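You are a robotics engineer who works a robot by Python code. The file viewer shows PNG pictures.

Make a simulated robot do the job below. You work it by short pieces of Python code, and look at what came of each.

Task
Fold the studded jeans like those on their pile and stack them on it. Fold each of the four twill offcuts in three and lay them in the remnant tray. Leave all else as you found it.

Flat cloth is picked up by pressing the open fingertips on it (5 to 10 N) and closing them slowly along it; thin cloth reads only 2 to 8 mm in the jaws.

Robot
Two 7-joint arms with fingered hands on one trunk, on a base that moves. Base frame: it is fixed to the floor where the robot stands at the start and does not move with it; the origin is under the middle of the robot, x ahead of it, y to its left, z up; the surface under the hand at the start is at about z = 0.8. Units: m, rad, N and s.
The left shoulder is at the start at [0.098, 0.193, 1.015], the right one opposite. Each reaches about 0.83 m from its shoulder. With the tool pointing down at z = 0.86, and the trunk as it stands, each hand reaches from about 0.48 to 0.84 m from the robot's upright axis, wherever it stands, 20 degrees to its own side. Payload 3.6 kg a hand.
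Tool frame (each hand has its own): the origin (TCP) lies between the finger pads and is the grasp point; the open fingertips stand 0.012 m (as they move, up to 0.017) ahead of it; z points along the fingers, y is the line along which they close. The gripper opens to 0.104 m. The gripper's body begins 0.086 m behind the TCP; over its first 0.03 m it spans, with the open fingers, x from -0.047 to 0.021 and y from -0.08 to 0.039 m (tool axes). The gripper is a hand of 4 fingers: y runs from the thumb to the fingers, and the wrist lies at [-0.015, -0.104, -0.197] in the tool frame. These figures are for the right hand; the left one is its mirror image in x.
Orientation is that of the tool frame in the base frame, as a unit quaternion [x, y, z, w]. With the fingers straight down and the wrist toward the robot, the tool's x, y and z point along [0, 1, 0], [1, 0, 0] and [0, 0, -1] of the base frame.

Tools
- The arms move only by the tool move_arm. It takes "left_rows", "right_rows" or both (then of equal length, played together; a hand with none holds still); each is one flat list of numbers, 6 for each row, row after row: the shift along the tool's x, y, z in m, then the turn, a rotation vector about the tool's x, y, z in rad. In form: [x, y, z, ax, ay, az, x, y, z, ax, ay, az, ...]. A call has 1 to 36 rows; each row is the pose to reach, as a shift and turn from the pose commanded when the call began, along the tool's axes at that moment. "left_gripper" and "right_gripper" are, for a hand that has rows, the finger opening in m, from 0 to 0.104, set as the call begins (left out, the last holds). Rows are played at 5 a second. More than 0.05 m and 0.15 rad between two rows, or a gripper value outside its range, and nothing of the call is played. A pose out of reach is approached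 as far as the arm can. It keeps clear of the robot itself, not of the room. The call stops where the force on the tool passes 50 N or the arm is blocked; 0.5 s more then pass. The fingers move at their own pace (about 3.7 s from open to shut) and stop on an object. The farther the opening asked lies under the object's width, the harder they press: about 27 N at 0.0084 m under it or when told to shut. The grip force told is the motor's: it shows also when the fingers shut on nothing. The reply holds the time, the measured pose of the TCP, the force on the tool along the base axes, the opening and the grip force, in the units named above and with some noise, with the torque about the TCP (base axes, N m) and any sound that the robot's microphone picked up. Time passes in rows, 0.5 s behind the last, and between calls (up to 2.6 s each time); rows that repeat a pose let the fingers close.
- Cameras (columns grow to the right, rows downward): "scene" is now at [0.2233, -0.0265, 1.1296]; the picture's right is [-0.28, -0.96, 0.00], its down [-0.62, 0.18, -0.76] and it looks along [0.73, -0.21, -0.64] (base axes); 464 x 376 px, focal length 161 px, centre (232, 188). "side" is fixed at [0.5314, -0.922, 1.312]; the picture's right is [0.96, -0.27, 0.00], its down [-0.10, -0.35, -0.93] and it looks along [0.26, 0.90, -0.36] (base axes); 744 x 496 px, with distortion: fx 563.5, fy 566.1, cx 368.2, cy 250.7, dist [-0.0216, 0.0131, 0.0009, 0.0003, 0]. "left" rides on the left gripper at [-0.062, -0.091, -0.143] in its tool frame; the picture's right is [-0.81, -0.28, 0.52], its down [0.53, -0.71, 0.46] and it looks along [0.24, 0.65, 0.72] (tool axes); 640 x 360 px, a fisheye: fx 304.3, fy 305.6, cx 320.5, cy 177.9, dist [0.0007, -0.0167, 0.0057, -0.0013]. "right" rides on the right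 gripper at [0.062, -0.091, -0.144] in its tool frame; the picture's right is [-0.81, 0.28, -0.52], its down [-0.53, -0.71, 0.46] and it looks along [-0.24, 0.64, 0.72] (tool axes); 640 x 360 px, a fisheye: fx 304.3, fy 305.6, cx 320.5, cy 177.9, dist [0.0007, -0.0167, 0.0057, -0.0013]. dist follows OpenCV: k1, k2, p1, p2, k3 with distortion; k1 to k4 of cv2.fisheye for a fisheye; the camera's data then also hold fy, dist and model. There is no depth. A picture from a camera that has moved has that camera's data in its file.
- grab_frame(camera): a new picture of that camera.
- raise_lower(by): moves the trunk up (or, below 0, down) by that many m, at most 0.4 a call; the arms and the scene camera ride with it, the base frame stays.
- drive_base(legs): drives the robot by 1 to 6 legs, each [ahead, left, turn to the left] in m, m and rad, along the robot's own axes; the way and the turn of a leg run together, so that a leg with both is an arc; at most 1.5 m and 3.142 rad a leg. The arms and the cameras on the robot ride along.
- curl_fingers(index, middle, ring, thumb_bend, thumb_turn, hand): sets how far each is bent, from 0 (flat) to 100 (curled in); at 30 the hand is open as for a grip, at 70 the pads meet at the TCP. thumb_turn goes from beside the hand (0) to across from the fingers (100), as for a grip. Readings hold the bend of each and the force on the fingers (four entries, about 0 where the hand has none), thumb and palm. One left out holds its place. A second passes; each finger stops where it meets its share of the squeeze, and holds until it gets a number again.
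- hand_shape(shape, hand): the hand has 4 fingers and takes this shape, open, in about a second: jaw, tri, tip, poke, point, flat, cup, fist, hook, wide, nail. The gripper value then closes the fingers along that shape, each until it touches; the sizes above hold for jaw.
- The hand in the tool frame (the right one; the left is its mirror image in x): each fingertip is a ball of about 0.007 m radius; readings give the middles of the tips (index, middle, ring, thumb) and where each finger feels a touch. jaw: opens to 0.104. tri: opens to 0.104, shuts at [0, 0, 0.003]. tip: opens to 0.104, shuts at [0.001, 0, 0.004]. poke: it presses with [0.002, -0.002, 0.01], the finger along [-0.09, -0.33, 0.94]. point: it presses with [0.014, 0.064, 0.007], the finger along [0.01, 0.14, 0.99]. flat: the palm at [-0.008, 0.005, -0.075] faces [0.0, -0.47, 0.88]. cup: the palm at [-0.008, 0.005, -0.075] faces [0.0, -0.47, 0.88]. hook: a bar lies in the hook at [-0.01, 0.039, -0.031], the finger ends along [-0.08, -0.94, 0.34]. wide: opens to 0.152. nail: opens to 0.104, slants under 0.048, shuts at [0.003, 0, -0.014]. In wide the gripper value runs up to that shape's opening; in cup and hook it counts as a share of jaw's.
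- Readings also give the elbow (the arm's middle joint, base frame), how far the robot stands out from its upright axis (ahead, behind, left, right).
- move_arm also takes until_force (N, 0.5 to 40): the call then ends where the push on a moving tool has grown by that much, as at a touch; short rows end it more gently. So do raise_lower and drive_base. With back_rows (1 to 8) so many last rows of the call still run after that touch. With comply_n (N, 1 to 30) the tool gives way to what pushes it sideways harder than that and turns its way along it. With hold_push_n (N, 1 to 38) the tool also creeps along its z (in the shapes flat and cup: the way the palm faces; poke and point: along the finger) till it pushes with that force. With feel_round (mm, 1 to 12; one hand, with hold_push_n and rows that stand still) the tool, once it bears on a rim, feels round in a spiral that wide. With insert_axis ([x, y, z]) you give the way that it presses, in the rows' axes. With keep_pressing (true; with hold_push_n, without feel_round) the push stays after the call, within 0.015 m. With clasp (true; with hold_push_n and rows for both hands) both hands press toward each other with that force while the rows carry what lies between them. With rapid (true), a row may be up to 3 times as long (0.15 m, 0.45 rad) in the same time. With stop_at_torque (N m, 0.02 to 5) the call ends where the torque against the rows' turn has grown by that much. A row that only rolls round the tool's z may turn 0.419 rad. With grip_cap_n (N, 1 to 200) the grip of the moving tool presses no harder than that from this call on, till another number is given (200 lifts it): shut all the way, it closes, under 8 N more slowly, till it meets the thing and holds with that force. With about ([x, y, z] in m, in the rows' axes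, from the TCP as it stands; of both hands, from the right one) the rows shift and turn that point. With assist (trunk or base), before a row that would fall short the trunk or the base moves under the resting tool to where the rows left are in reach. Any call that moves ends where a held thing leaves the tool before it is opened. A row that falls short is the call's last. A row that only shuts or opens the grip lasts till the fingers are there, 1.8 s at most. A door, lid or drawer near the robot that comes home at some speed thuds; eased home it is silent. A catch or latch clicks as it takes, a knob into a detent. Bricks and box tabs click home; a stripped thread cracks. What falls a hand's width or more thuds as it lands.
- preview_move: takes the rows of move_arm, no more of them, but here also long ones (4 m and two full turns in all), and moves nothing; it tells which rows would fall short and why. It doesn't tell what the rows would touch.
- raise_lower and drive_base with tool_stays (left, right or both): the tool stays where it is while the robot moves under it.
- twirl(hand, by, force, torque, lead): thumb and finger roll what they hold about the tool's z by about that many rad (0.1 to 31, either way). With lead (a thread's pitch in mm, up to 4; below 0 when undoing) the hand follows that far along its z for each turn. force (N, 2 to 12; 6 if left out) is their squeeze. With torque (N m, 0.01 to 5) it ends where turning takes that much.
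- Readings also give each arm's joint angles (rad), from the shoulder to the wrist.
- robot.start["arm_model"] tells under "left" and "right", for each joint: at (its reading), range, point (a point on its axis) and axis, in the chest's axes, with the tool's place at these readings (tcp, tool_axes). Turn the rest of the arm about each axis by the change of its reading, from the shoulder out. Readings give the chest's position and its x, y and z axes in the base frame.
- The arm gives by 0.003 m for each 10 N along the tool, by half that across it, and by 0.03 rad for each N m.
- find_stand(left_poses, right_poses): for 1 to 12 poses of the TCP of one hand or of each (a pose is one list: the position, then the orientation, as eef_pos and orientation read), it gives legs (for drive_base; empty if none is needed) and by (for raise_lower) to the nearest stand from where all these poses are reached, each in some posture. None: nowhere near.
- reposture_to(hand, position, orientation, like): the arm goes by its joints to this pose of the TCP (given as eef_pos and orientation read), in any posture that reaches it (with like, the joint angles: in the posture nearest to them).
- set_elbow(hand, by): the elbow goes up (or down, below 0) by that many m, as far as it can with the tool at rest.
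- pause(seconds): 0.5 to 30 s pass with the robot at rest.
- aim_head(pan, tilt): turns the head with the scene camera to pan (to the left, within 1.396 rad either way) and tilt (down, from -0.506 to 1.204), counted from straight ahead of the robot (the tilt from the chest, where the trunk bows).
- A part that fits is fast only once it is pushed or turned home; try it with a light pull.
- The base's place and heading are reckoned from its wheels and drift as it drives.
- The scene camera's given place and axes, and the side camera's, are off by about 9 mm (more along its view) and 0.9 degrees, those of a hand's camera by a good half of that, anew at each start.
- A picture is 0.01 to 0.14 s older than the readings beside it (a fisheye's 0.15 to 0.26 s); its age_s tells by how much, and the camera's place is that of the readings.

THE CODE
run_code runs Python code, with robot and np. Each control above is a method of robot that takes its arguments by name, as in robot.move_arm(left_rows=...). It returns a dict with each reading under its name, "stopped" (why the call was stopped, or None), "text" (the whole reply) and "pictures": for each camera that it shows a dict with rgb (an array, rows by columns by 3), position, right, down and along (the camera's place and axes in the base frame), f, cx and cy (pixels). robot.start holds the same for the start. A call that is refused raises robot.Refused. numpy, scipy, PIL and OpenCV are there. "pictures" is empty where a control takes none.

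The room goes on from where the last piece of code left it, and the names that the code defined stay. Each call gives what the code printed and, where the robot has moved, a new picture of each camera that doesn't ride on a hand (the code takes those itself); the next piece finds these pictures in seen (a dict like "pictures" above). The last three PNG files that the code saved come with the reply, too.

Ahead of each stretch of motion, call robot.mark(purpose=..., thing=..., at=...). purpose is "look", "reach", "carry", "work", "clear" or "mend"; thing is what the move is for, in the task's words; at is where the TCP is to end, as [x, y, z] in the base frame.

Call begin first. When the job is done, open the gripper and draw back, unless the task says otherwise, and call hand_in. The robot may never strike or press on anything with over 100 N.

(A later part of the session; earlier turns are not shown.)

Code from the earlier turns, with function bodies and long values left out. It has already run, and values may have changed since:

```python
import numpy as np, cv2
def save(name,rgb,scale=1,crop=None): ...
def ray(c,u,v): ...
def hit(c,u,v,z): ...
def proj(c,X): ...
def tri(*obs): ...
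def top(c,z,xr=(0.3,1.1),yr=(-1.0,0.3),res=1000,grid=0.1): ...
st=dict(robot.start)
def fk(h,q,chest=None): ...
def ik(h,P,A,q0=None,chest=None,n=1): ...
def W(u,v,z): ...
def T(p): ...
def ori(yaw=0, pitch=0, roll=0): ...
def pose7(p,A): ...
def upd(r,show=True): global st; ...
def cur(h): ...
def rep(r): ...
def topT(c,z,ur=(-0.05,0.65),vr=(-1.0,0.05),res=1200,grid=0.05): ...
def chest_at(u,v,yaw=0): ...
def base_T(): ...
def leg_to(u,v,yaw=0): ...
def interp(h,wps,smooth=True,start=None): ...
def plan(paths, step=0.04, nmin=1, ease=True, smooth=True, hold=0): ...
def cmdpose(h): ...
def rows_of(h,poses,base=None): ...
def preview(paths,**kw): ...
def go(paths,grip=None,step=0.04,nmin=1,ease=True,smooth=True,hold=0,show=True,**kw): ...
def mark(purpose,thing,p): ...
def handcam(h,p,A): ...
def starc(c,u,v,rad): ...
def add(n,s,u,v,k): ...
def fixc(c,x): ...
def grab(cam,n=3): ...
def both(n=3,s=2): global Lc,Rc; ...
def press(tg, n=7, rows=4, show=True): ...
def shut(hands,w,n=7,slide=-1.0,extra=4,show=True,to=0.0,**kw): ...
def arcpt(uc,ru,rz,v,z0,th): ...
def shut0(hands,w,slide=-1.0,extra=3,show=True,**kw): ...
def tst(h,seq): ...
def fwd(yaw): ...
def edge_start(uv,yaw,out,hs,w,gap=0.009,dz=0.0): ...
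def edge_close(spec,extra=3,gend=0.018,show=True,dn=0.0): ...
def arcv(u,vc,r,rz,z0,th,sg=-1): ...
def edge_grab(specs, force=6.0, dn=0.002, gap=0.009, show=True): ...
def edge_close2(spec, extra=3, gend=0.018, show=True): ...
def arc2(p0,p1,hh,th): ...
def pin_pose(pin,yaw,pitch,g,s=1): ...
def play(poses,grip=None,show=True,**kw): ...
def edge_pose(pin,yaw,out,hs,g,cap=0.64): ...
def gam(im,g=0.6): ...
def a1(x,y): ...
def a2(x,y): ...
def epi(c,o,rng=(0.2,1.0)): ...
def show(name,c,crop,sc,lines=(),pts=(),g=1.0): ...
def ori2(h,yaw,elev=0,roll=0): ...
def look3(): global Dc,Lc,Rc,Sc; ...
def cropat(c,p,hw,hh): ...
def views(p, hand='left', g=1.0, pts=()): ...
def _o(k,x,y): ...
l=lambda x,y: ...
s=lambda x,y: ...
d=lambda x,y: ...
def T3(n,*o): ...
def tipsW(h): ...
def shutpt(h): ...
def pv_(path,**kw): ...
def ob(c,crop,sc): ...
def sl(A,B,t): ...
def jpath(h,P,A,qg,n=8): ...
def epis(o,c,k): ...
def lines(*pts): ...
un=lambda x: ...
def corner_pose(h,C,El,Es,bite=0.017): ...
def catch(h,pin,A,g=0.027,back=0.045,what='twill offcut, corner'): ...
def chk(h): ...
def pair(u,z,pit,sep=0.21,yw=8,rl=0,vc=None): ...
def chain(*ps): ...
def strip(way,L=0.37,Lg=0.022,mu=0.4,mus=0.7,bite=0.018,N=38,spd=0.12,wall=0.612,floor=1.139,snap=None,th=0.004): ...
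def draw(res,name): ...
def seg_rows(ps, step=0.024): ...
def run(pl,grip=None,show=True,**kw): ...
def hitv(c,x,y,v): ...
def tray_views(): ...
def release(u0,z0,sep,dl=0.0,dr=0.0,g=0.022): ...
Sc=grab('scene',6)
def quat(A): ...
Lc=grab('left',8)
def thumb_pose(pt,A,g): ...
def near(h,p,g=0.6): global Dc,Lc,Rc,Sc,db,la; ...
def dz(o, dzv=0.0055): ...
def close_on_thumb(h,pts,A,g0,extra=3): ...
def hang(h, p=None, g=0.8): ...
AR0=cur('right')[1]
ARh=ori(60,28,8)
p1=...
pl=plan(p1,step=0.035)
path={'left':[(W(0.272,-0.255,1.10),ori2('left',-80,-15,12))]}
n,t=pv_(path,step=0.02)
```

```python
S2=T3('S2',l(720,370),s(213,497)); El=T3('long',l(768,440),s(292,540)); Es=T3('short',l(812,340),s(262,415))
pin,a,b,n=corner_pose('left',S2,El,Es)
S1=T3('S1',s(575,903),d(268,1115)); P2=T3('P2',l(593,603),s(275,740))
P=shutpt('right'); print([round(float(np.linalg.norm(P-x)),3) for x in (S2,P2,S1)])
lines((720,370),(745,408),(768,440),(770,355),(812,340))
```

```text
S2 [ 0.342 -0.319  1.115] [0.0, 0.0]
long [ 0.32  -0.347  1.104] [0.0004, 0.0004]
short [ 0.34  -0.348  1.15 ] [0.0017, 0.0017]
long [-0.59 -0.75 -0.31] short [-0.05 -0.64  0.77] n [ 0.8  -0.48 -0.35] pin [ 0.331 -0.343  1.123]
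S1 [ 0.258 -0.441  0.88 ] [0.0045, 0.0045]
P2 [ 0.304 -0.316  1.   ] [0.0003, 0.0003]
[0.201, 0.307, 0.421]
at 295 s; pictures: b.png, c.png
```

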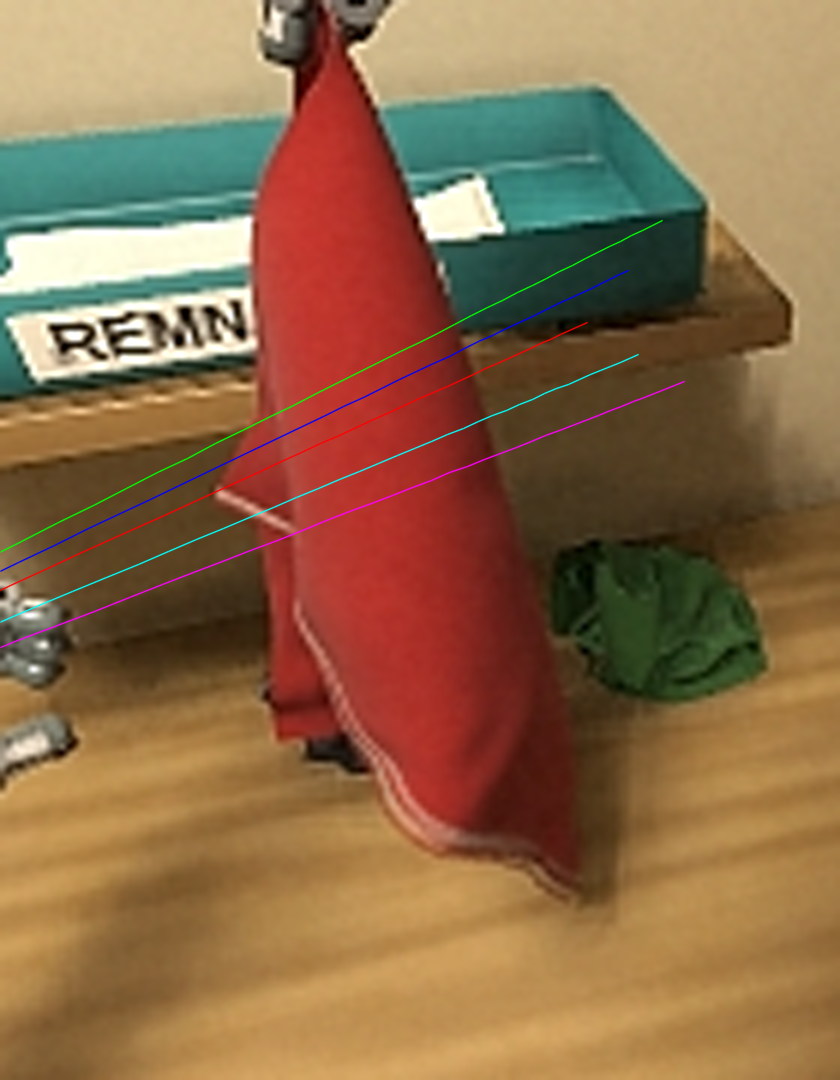

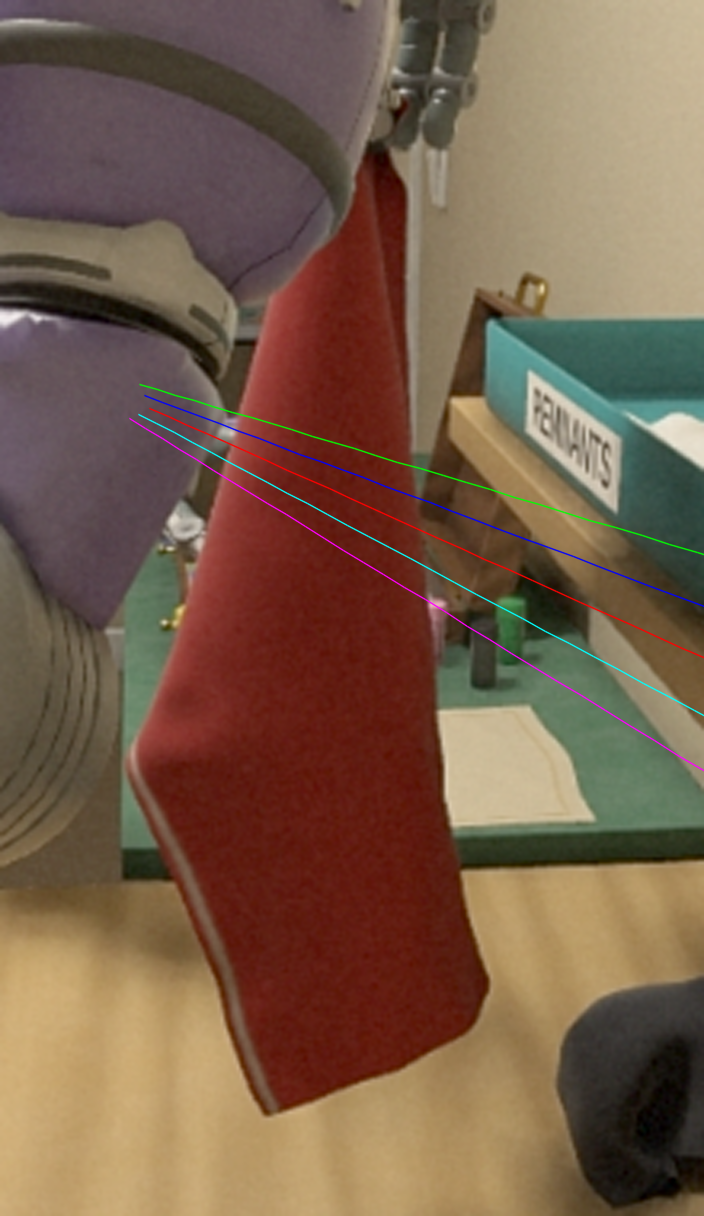

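```python
path={'right':[(W(0.29,-0.41,1.295),ori(90,28,8))],'left':[(W(0.275,-0.255,1.125),ori2('left',-84,-15,0))]}
n,t=pv_(path,step=0.02); print(t)
if 'every row' in t:
    mark('reach','red twill offcut, second corner',W(0.28,-0.34,1.12)); go(path,step=0.02,nmin=8)
```

```text
every row is in reach
t 299.5 stopped: None
  left uvz [ 0.275 -0.255  1.125] F [-2.8, 3.5, 2.5] w 0.0323 g 0.1 q [1.46, 1.4, -1.4, 2.26, 0.31, -0.08, 2.44] elb [-0.05  0.12  1.22]
  right uvz [ 0.29  -0.411  1.295] F [0.6, -0.4, -0.8] w 0.0 g 27.3 q [1.62, 0.34, -0.33, 1.44, 1.85, -1.74, -0.42] elb [ 0.17 -0.66  1.19]
   ["left joints allow a turn about the tool's z of: [0.0, 0.0]", "right joints allow a turn about the tool's z of: [3.491, -0.873]"]
  err right [-0.0001 -0.0007  0.0002] 0.005
  err left [ 0.0001  0.     -0.0003] 0.002
at 300 s; pictures: scene, side
```

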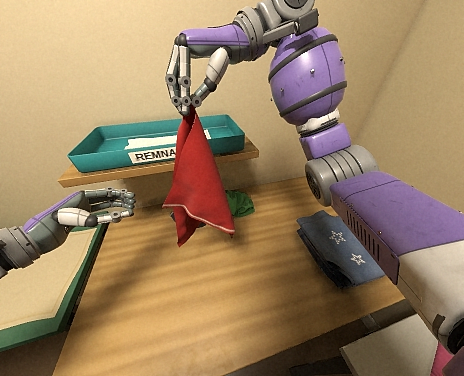

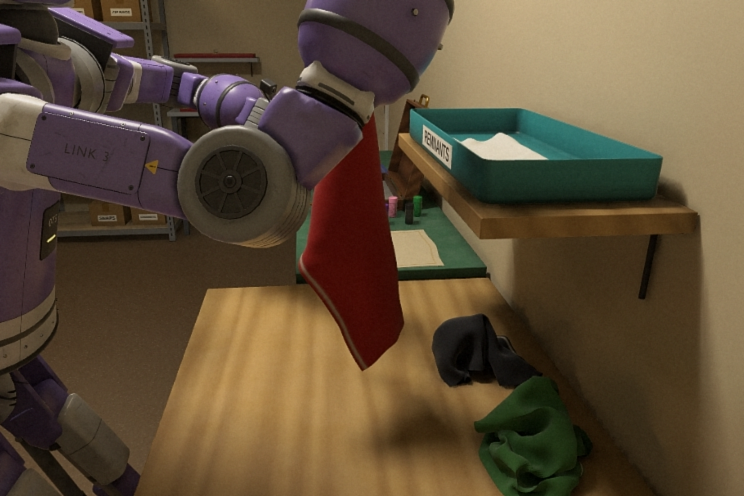

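```python
look3(); views(W(0.28,-0.33,1.115),g=0.8)
```

```text
at 301 s; pictures: a.png, b.png, c.png
```

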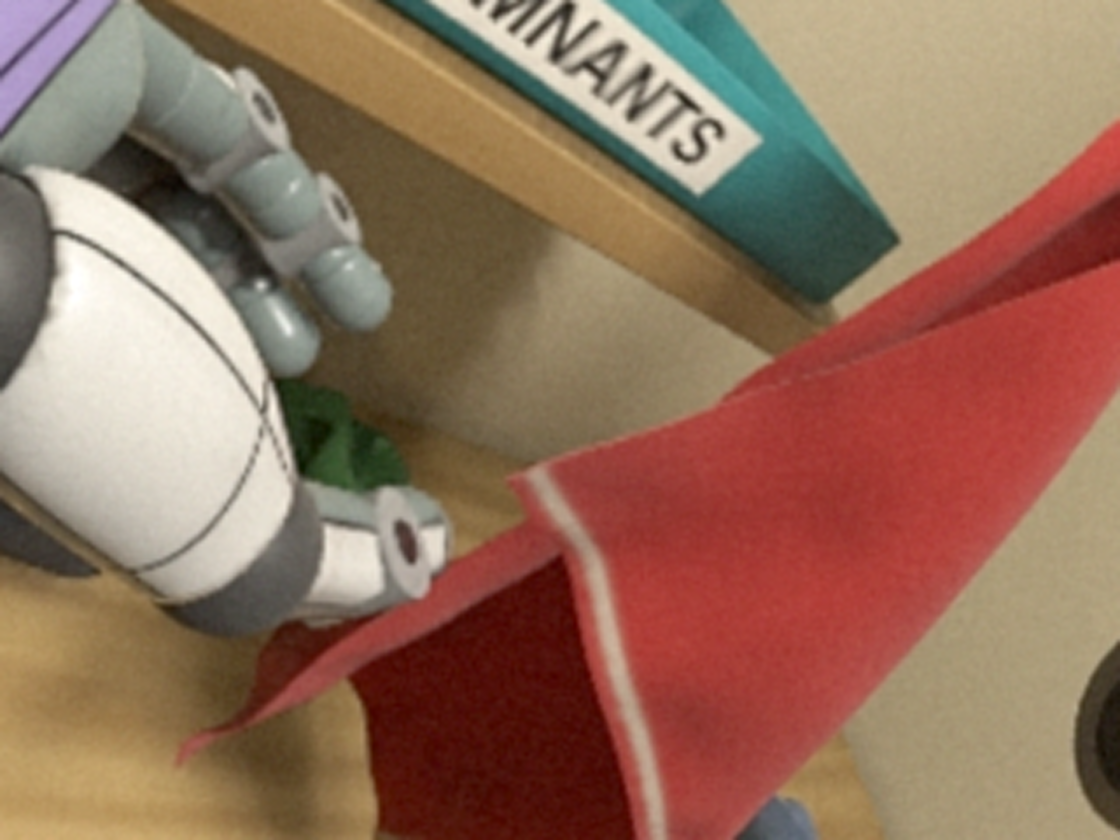

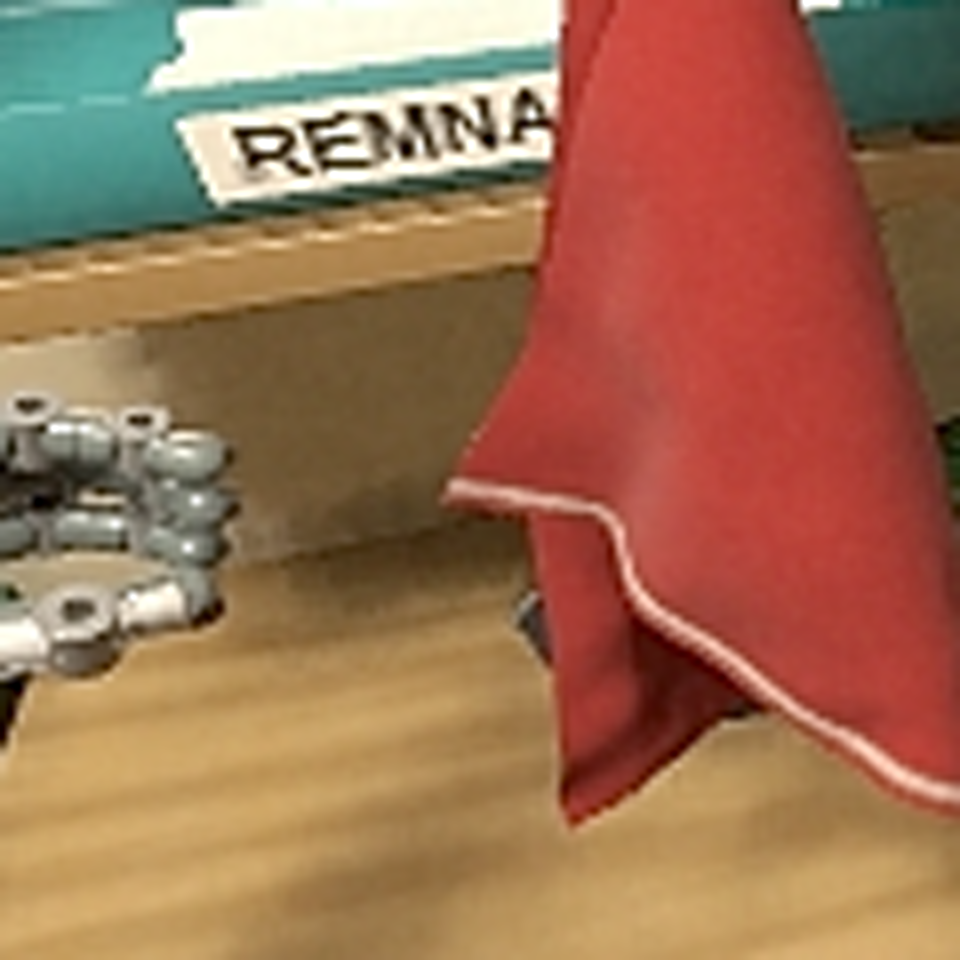

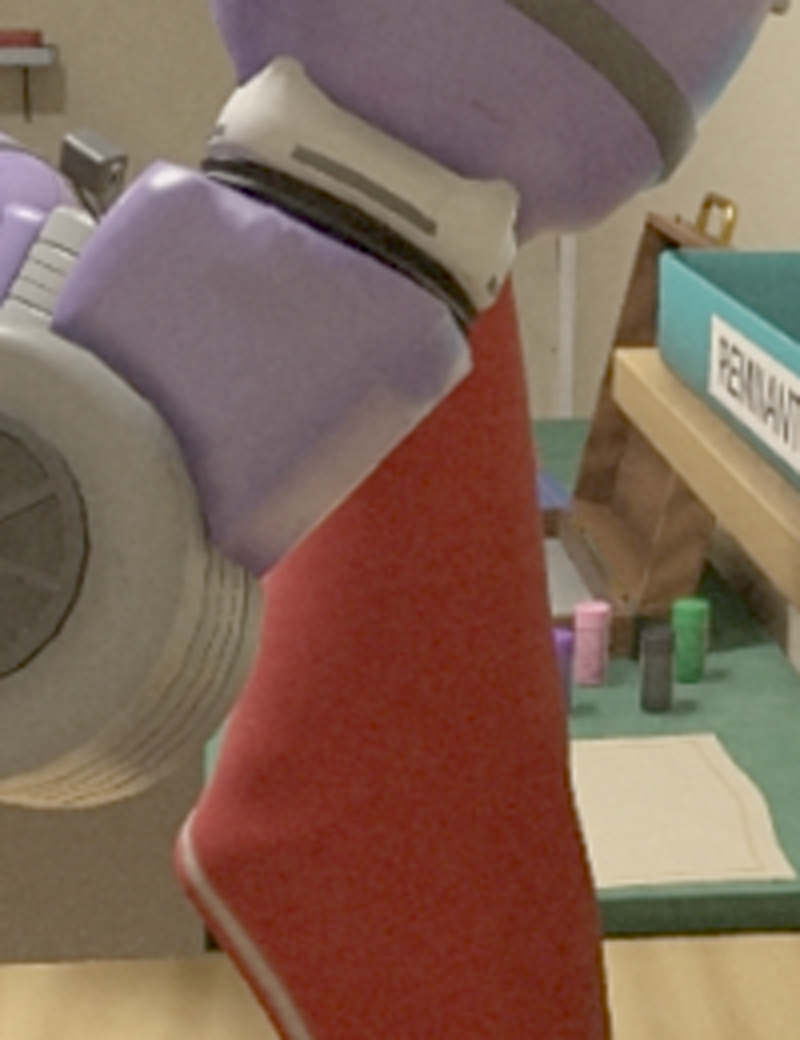

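```python
S2=T3('S2',l(507,480),s(440,502)); El=T3('long',l(565,550),s(598,520)); Es=T3('short',l(650,430),s(520,360))
pin,a,b,n=corner_pose('left',S2,El,Es,0.016)
mark('reach','red twill offcut, second corner',pin)
upd(robot.set_elbow(hand='left',by=-0.2))
catch('left',pin,ori2('left',-92,-14,-12),g=0.032,back=0.035,what='red twill offcut, second corner')
```

```text
S2 [ 0.282 -0.317  1.11 ] [0.0005, 0.0005]
long [ 0.28  -0.356  1.094] [0.0007, 0.0007]
short [ 0.292 -0.346  1.138] [0.0062, 0.0062]
long [-0.06 -0.93 -0.37] short [ 0.24 -0.7   0.67] n [ 0.96  0.06 -0.29] pin [ 0.285 -0.345  1.116]
t 303.9 stopped: None
  left uvz [ 0.275 -0.255  1.124] F [-2.8, 3.6, 2.4] w 0.0323 g 0.1 q [0.43, 0.74, 0.01, 2.26, 1.3, -0.83, 1.09] elb [-0.08  0.03  1.02]
  right uvz [ 0.29  -0.411  1.295] F [0.2, -0.6, -0.7] w 0.0 g 26.8 q [1.62, 0.34, -0.33, 1.44, 1.84, -1.74, -0.42] elb [ 0.17 -0.66  1.19]
every row is in reach
t 305.5 stopped: None
  left uvz [ 0.285 -0.342  1.117] F [-2.9, 3.3, 2.6] w 0.0323 g 0.1 q [0.71, 0.6, -0.29, 2.2, 1.13, -1.0, 1.37] elb [-0.01 -0.01  1.01]
  right uvz [ 0.29  -0.411  1.295] F [0.2, -0.4, -0.6] w 0.0 g 26.4 q [1.62, 0.34, -0.33, 1.44, 1.84, -1.74, -0.41] elb [ 0.17 -0.66  1.19]
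   ["left joints allow a turn about the tool's z of: [3.84, -2.094]"]
  err left [-0.0005 -0.0001  0.0008] 0.005
at 306 s; pictures: scene, side, a.png, b.png, c.png
```

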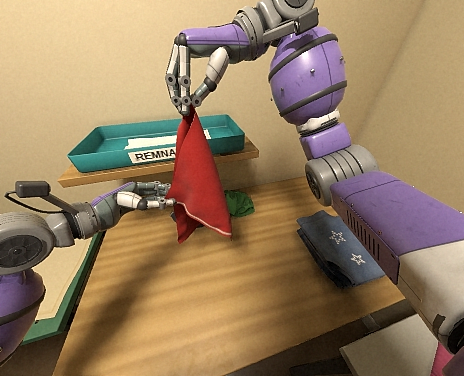

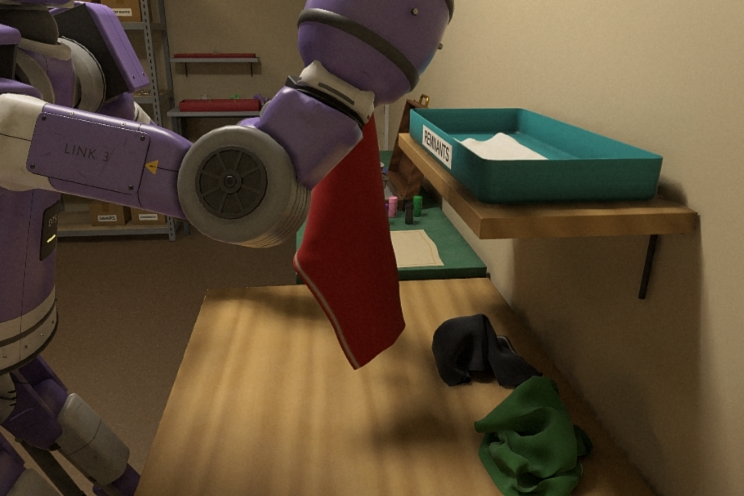

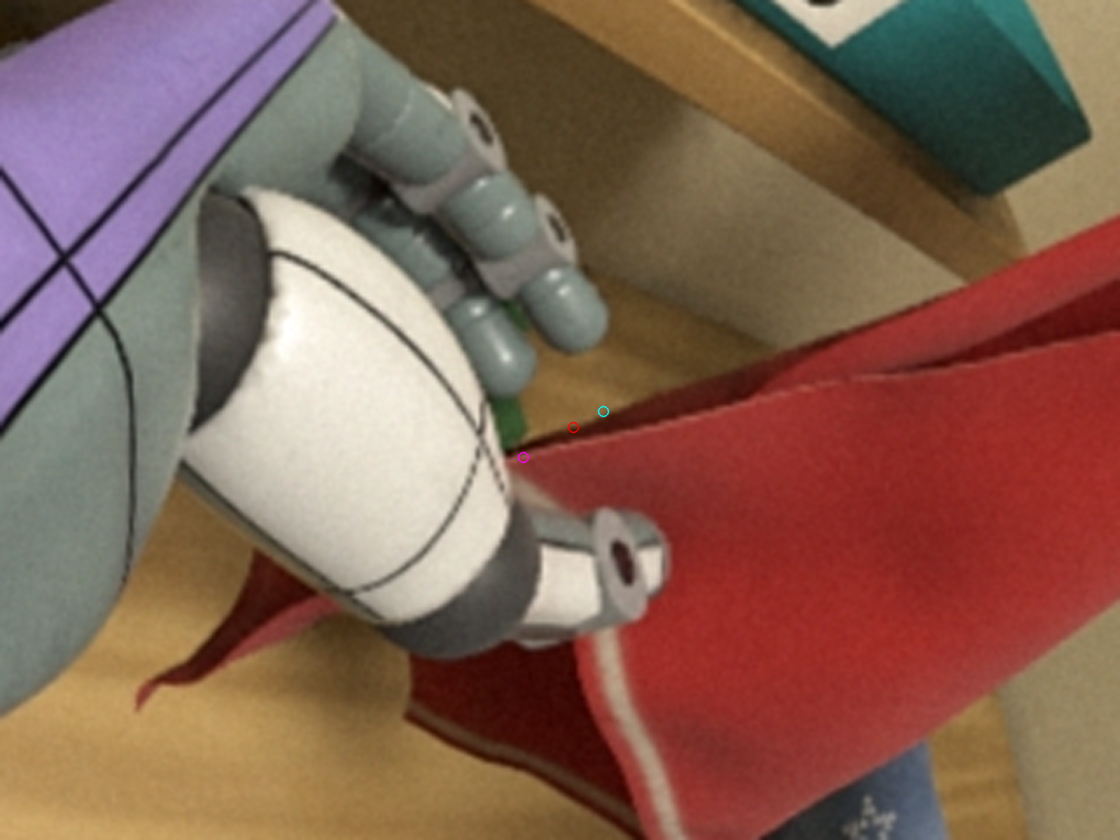

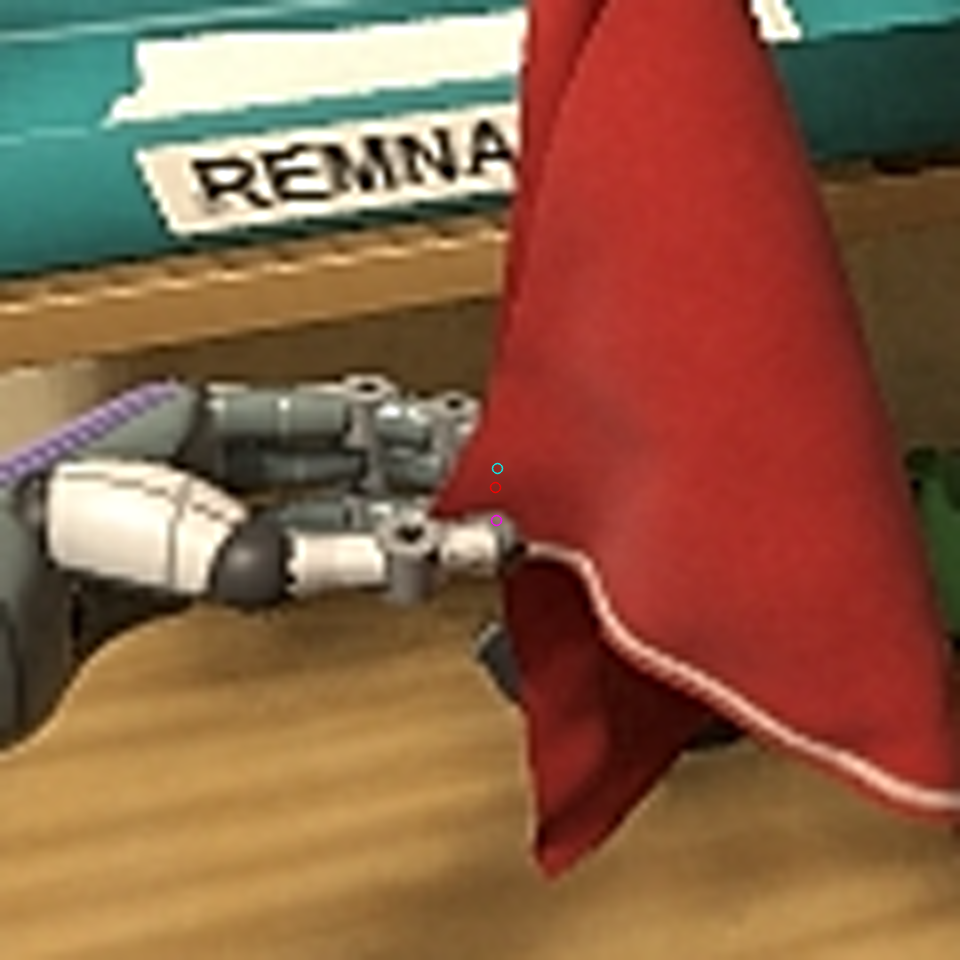

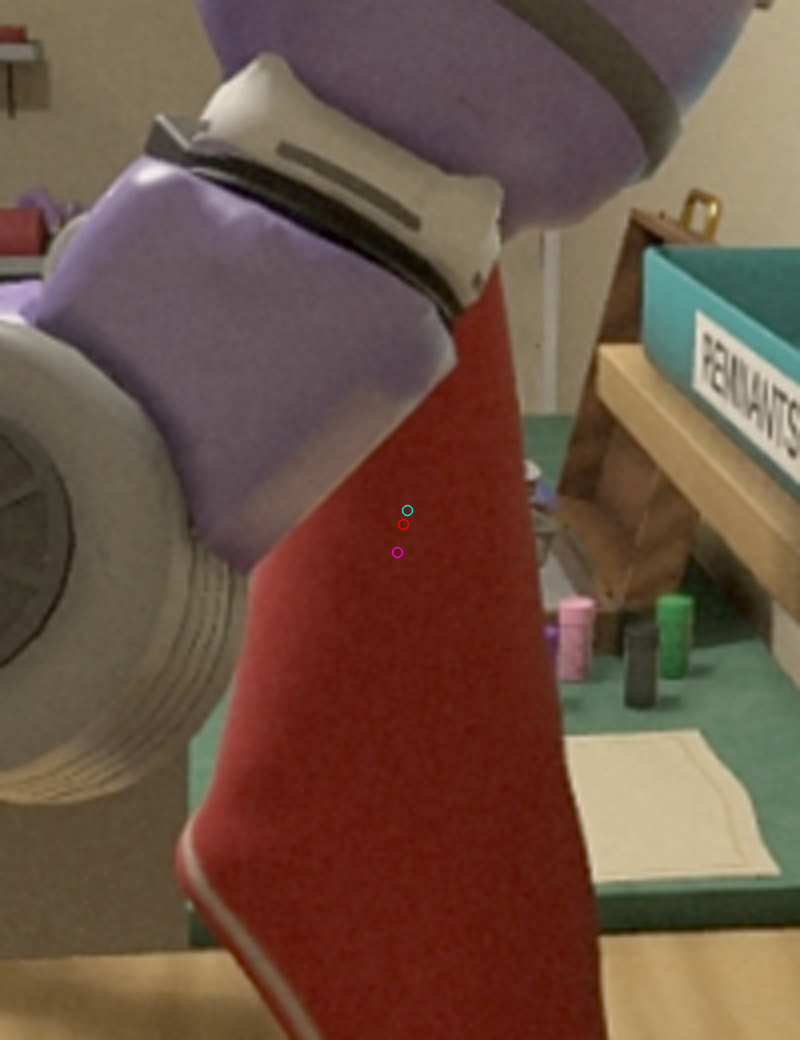

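```python
chk('left')
```

```text
at 306 s; pictures: a.png, b.png, c.png
```

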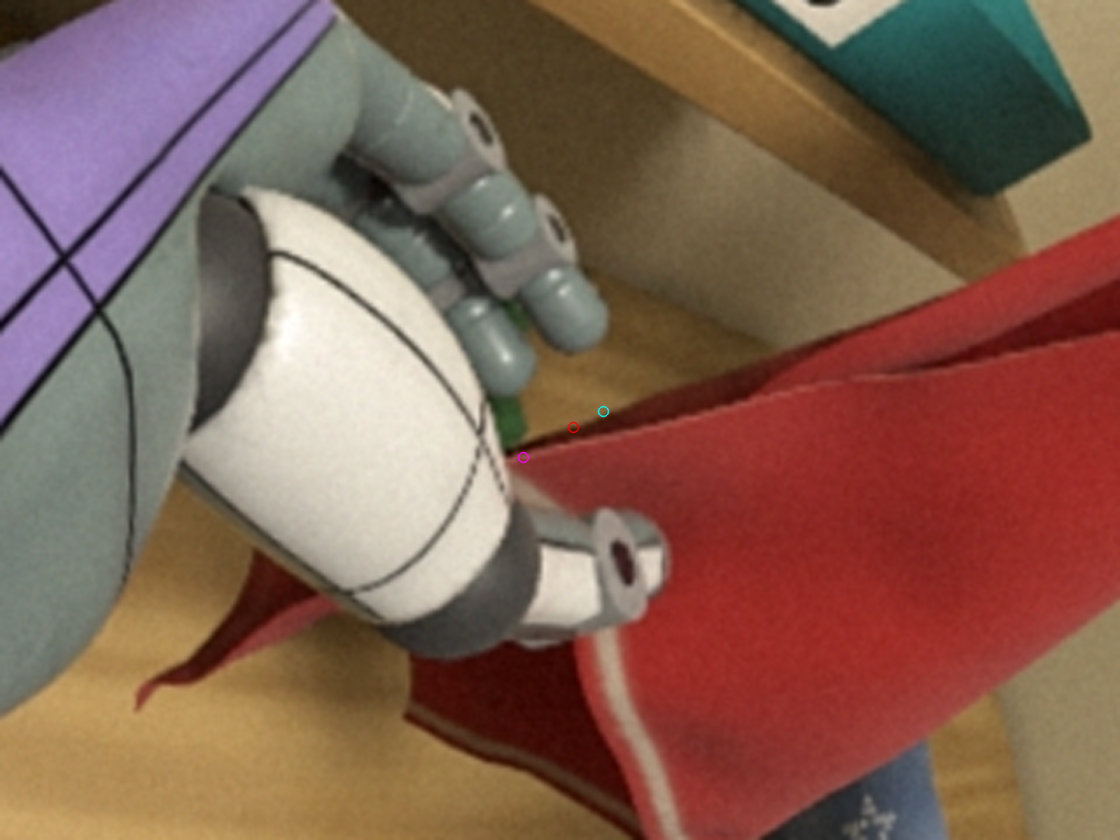

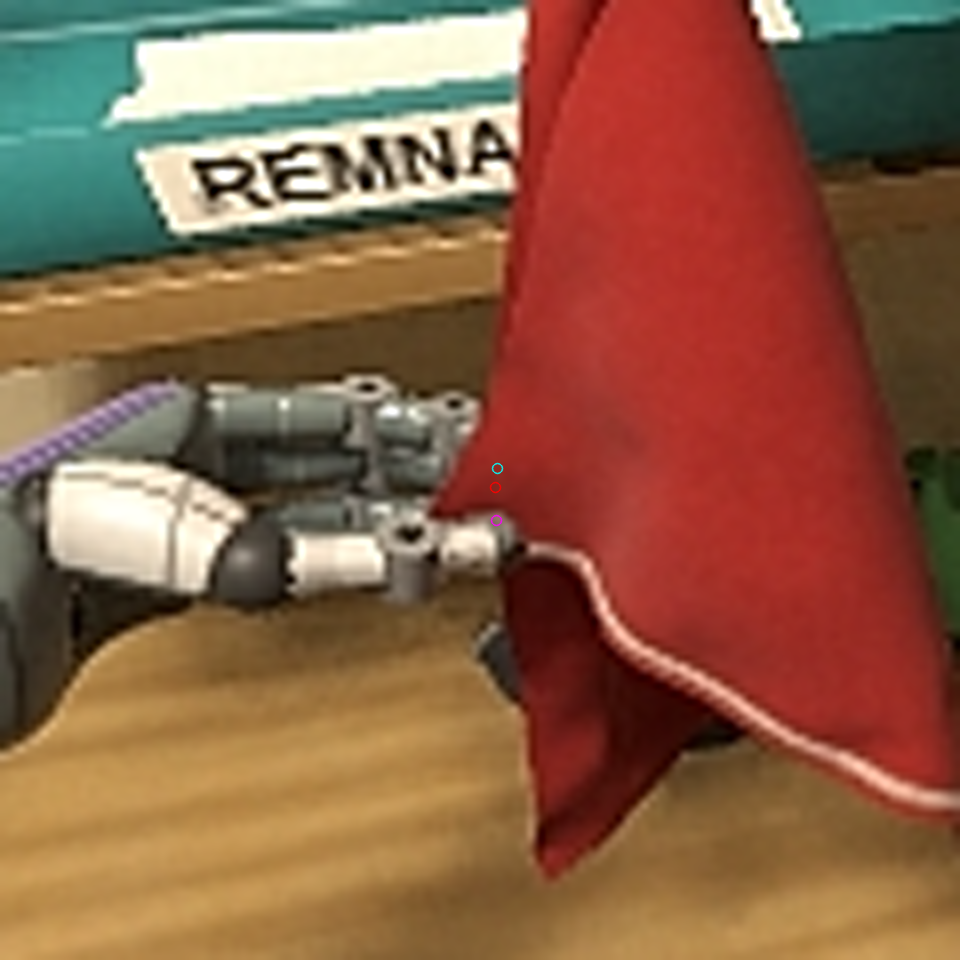

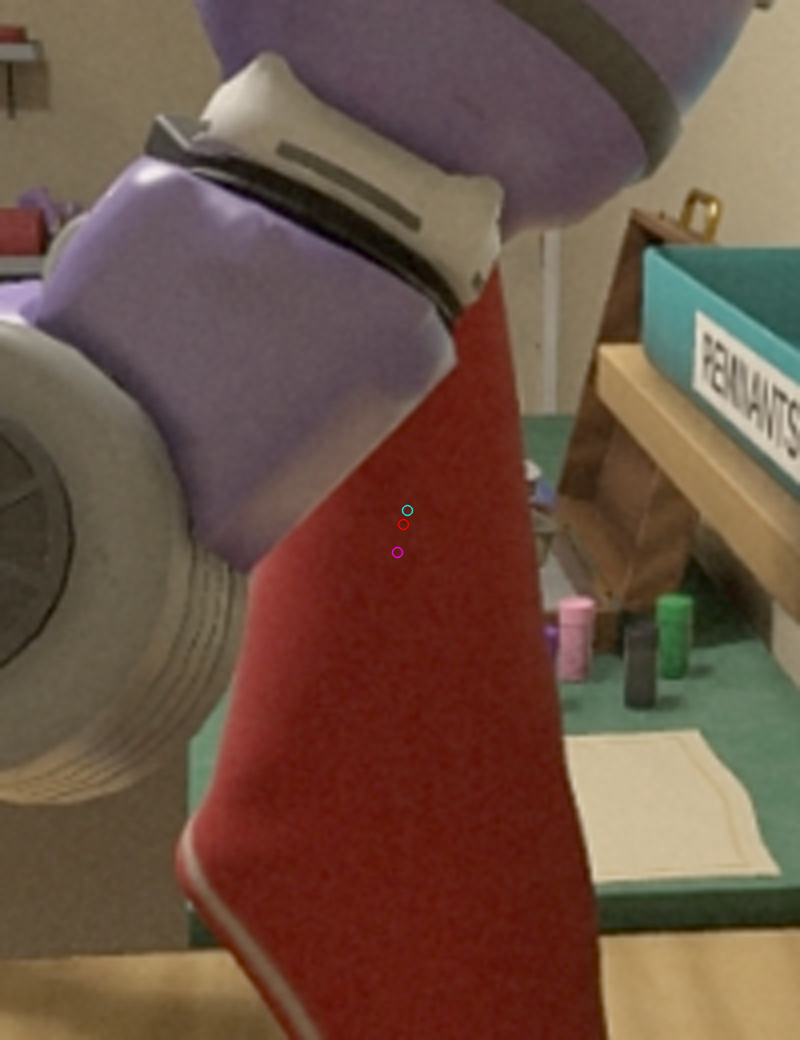

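```python
def match(o,poly,k='s'):
    # the point of a drawn line in view k that lies on the ray o
    f={'s':s,'d':d,'l':l}[k]; P=np.array(poly,float); best=None
    for i in range(len(P)-1):
        for t in np.linspace(0,1,60):
            q=P[i]*(1-t)+P[i+1]*t; X,e=tri(o,f(*q))
            if best is None or e[0]<best[1]: best=(X,e[0],q)
    print(T(best[0]).round(3),best[1],best[2].round()); return best[0]
back=[(528,0),(515,200),(497,370),(497,570),(520,700),(540,868)]
for p in [(1110,222),(950,295),(800,360),(325,600),(220,662),(137,708)]: match(l(*p),back)
front=[(425,520),(485,435),(515,300),(550,120),(600,0)]
print('flap')
for p in [(505,458),(620,432),(760,395)]: match(l(*p),front)
print([T(x).round(3) for x in tipsW('left')])
```

```text
[ 0.286 -0.37   1.207] 0.0001 [515. 193.]
[ 0.284 -0.362  1.181] 0.0 [505. 292.]
[ 0.282 -0.354  1.157] 0.0001 [497. 377.]
[ 0.269 -0.335  1.053] 0.0 [517. 685.]
[ 0.262 -0.331  1.017] 0.0002 [529. 777.]
[ 0.255 -0.326  0.98 ] 0.0 [539. 862.]
flap
[ 0.275 -0.326  1.118] 0.0002 [425. 520.]
[ 0.277 -0.338  1.132] 0.0 [459. 472.]
[ 0.279 -0.351  1.15 ] 0.0001 [491. 408.]
[array([ 0.309, -0.347,  1.117]), array([ 0.304, -0.342,  1.102]), array([ 0.303, -0.335,  1.087]), array([ 0.261, -0.345,  1.121])]
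at 306 s; pictures: none, as the robot has not moved
```

```python
A=cur('left')[1]; g0=0.032
def finger_pose(pt,A,g): return (pt-A@np.array([0,g/2+0.0075,0.004]),A)
ps=[finger_pose(W(*p),A,g0) for p in [(0.302,-0.337,1.113),(0.292,-0.333,1.114),(0.279,-0.333,1.115),(0.267,-0.333,1.115),(0.263,-0.337,1.115),(0.263,-0.343,1.115),(0.263,-0.345,1.115)]]
run({'left':ps}); chk('left')
```

```text
t 307.2 stopped: None
  left uvz [ 0.24  -0.341  1.12 ] F [-2.7, 3.7, 2.5] w 0.0323 g 0.1 q [0.59, 0.65, -0.23, 2.37, 1.09, -1.0, 1.46] elb [-0.04  0.01  1.01]
  right uvz [ 0.29  -0.411  1.295] F [0.2, -0.6, -0.3] w 0.0 g 27.1 q [1.62, 0.34, -0.33, 1.44, 1.84, -1.74, -0.41] elb [ 0.17 -0.66  1.19]
   ["left joints allow a turn about the tool's z of: [0.524, -2.618]"]
at 307 s; pictures: scene, side, a.png, b.png, c.png
```

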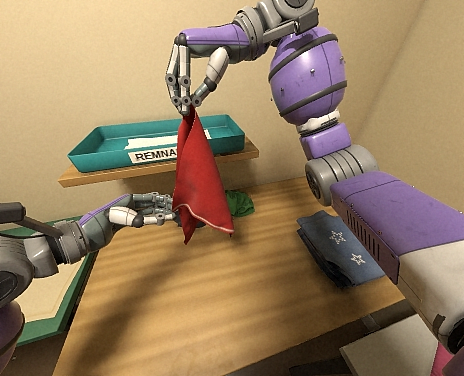

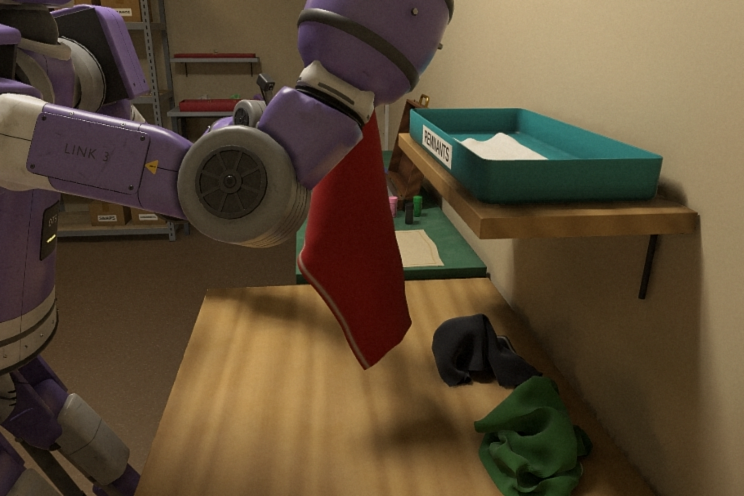

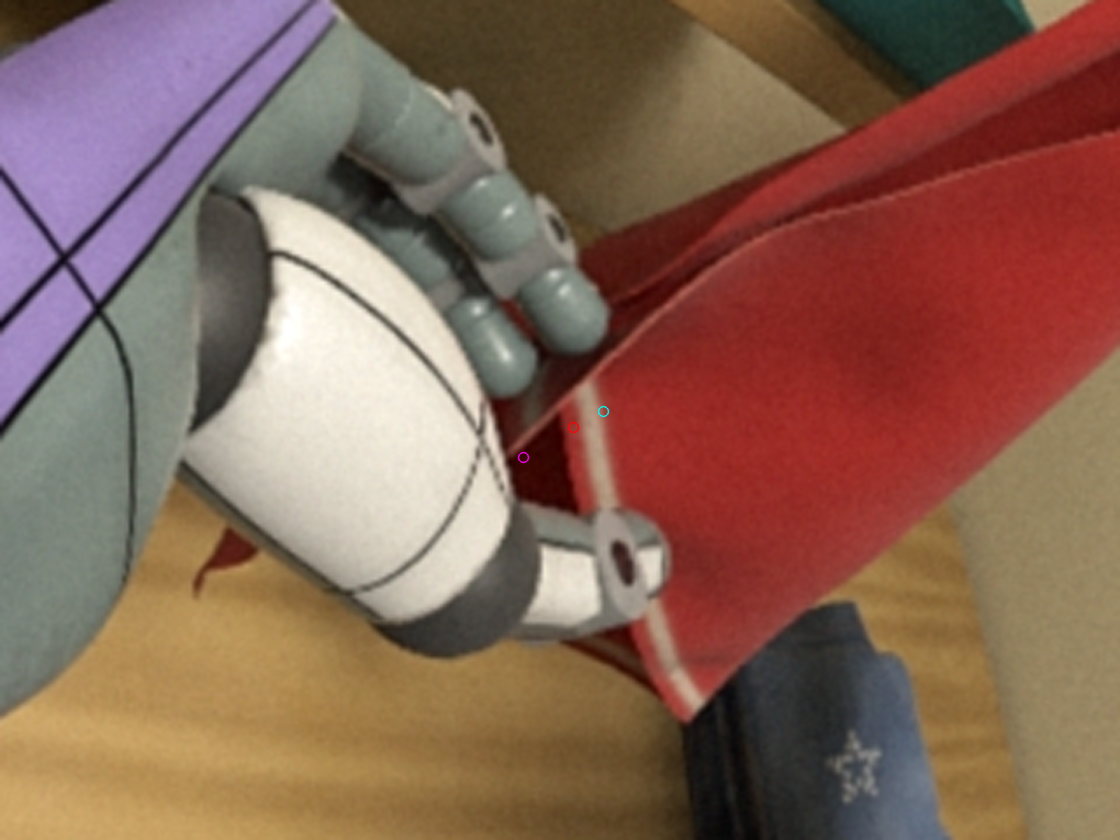

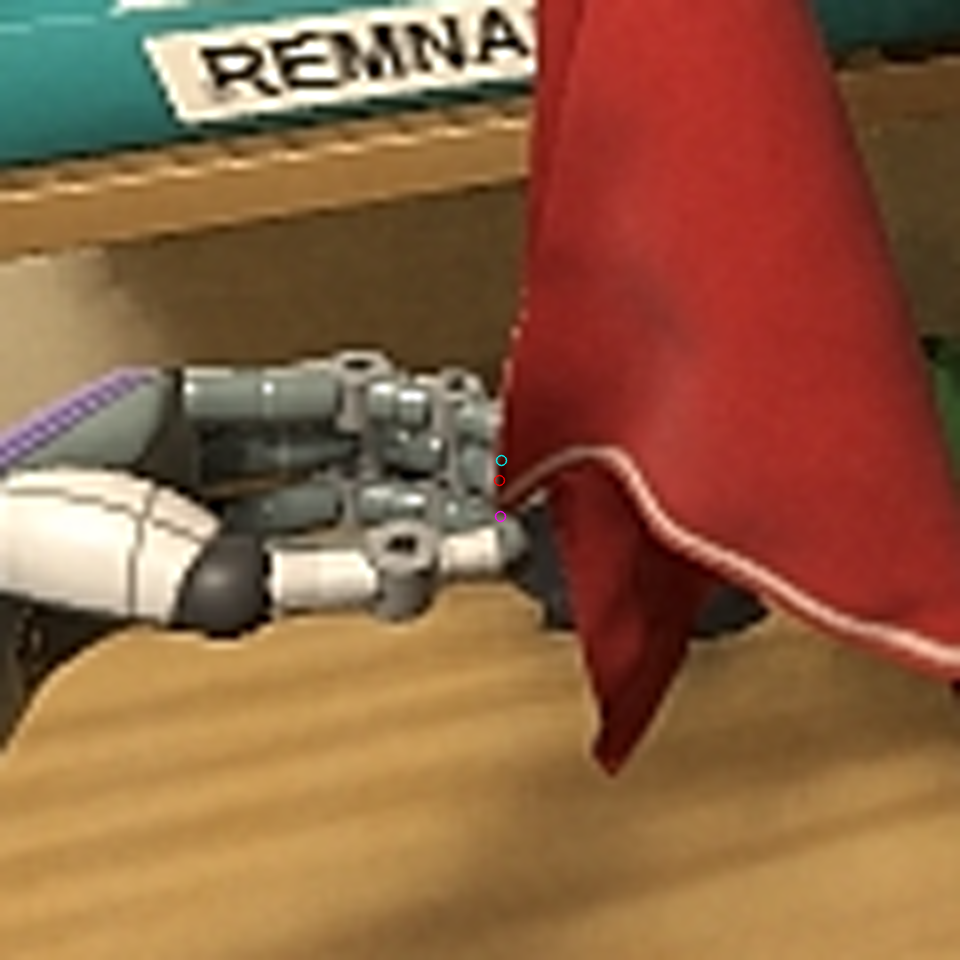

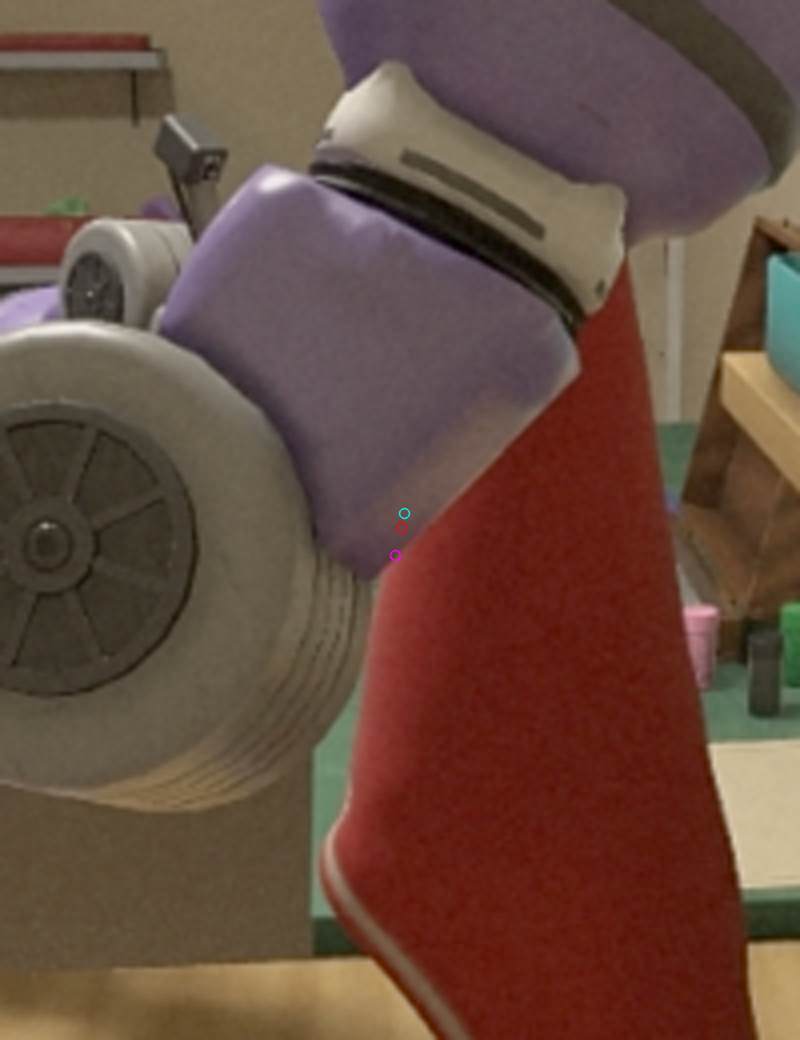

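```python
look3(); p,A=cur('left'); tp=tipsW('left')
cr=cropat(Lc,p,70,60); show('a.png',Lc,cr,8,g=0.7,pts=tp); la=ob(Lc,cr,8)
cr=cropat(Sc,p,30,30); show('b.png',Sc,cr,16,g=0.8,pts=tp); sc_=ob(Sc,cr,16)
print([T(x).round(3) for x in tp])
T3('tip',l(508,455),s(497,508)); T3('arc',l(600,510),s(610,455))
```

```text
[array([ 0.264, -0.346,  1.12 ]), array([ 0.26 , -0.342,  1.105]), array([ 0.258, -0.334,  1.09 ]), array([ 0.217, -0.344,  1.124])]
tip [ 0.24  -0.34   1.108] [0.002, 0.002]
arc [ 0.24  -0.369  1.11 ] [0.0093, 0.0093]
at 309 s; pictures: a.png, b.png
```

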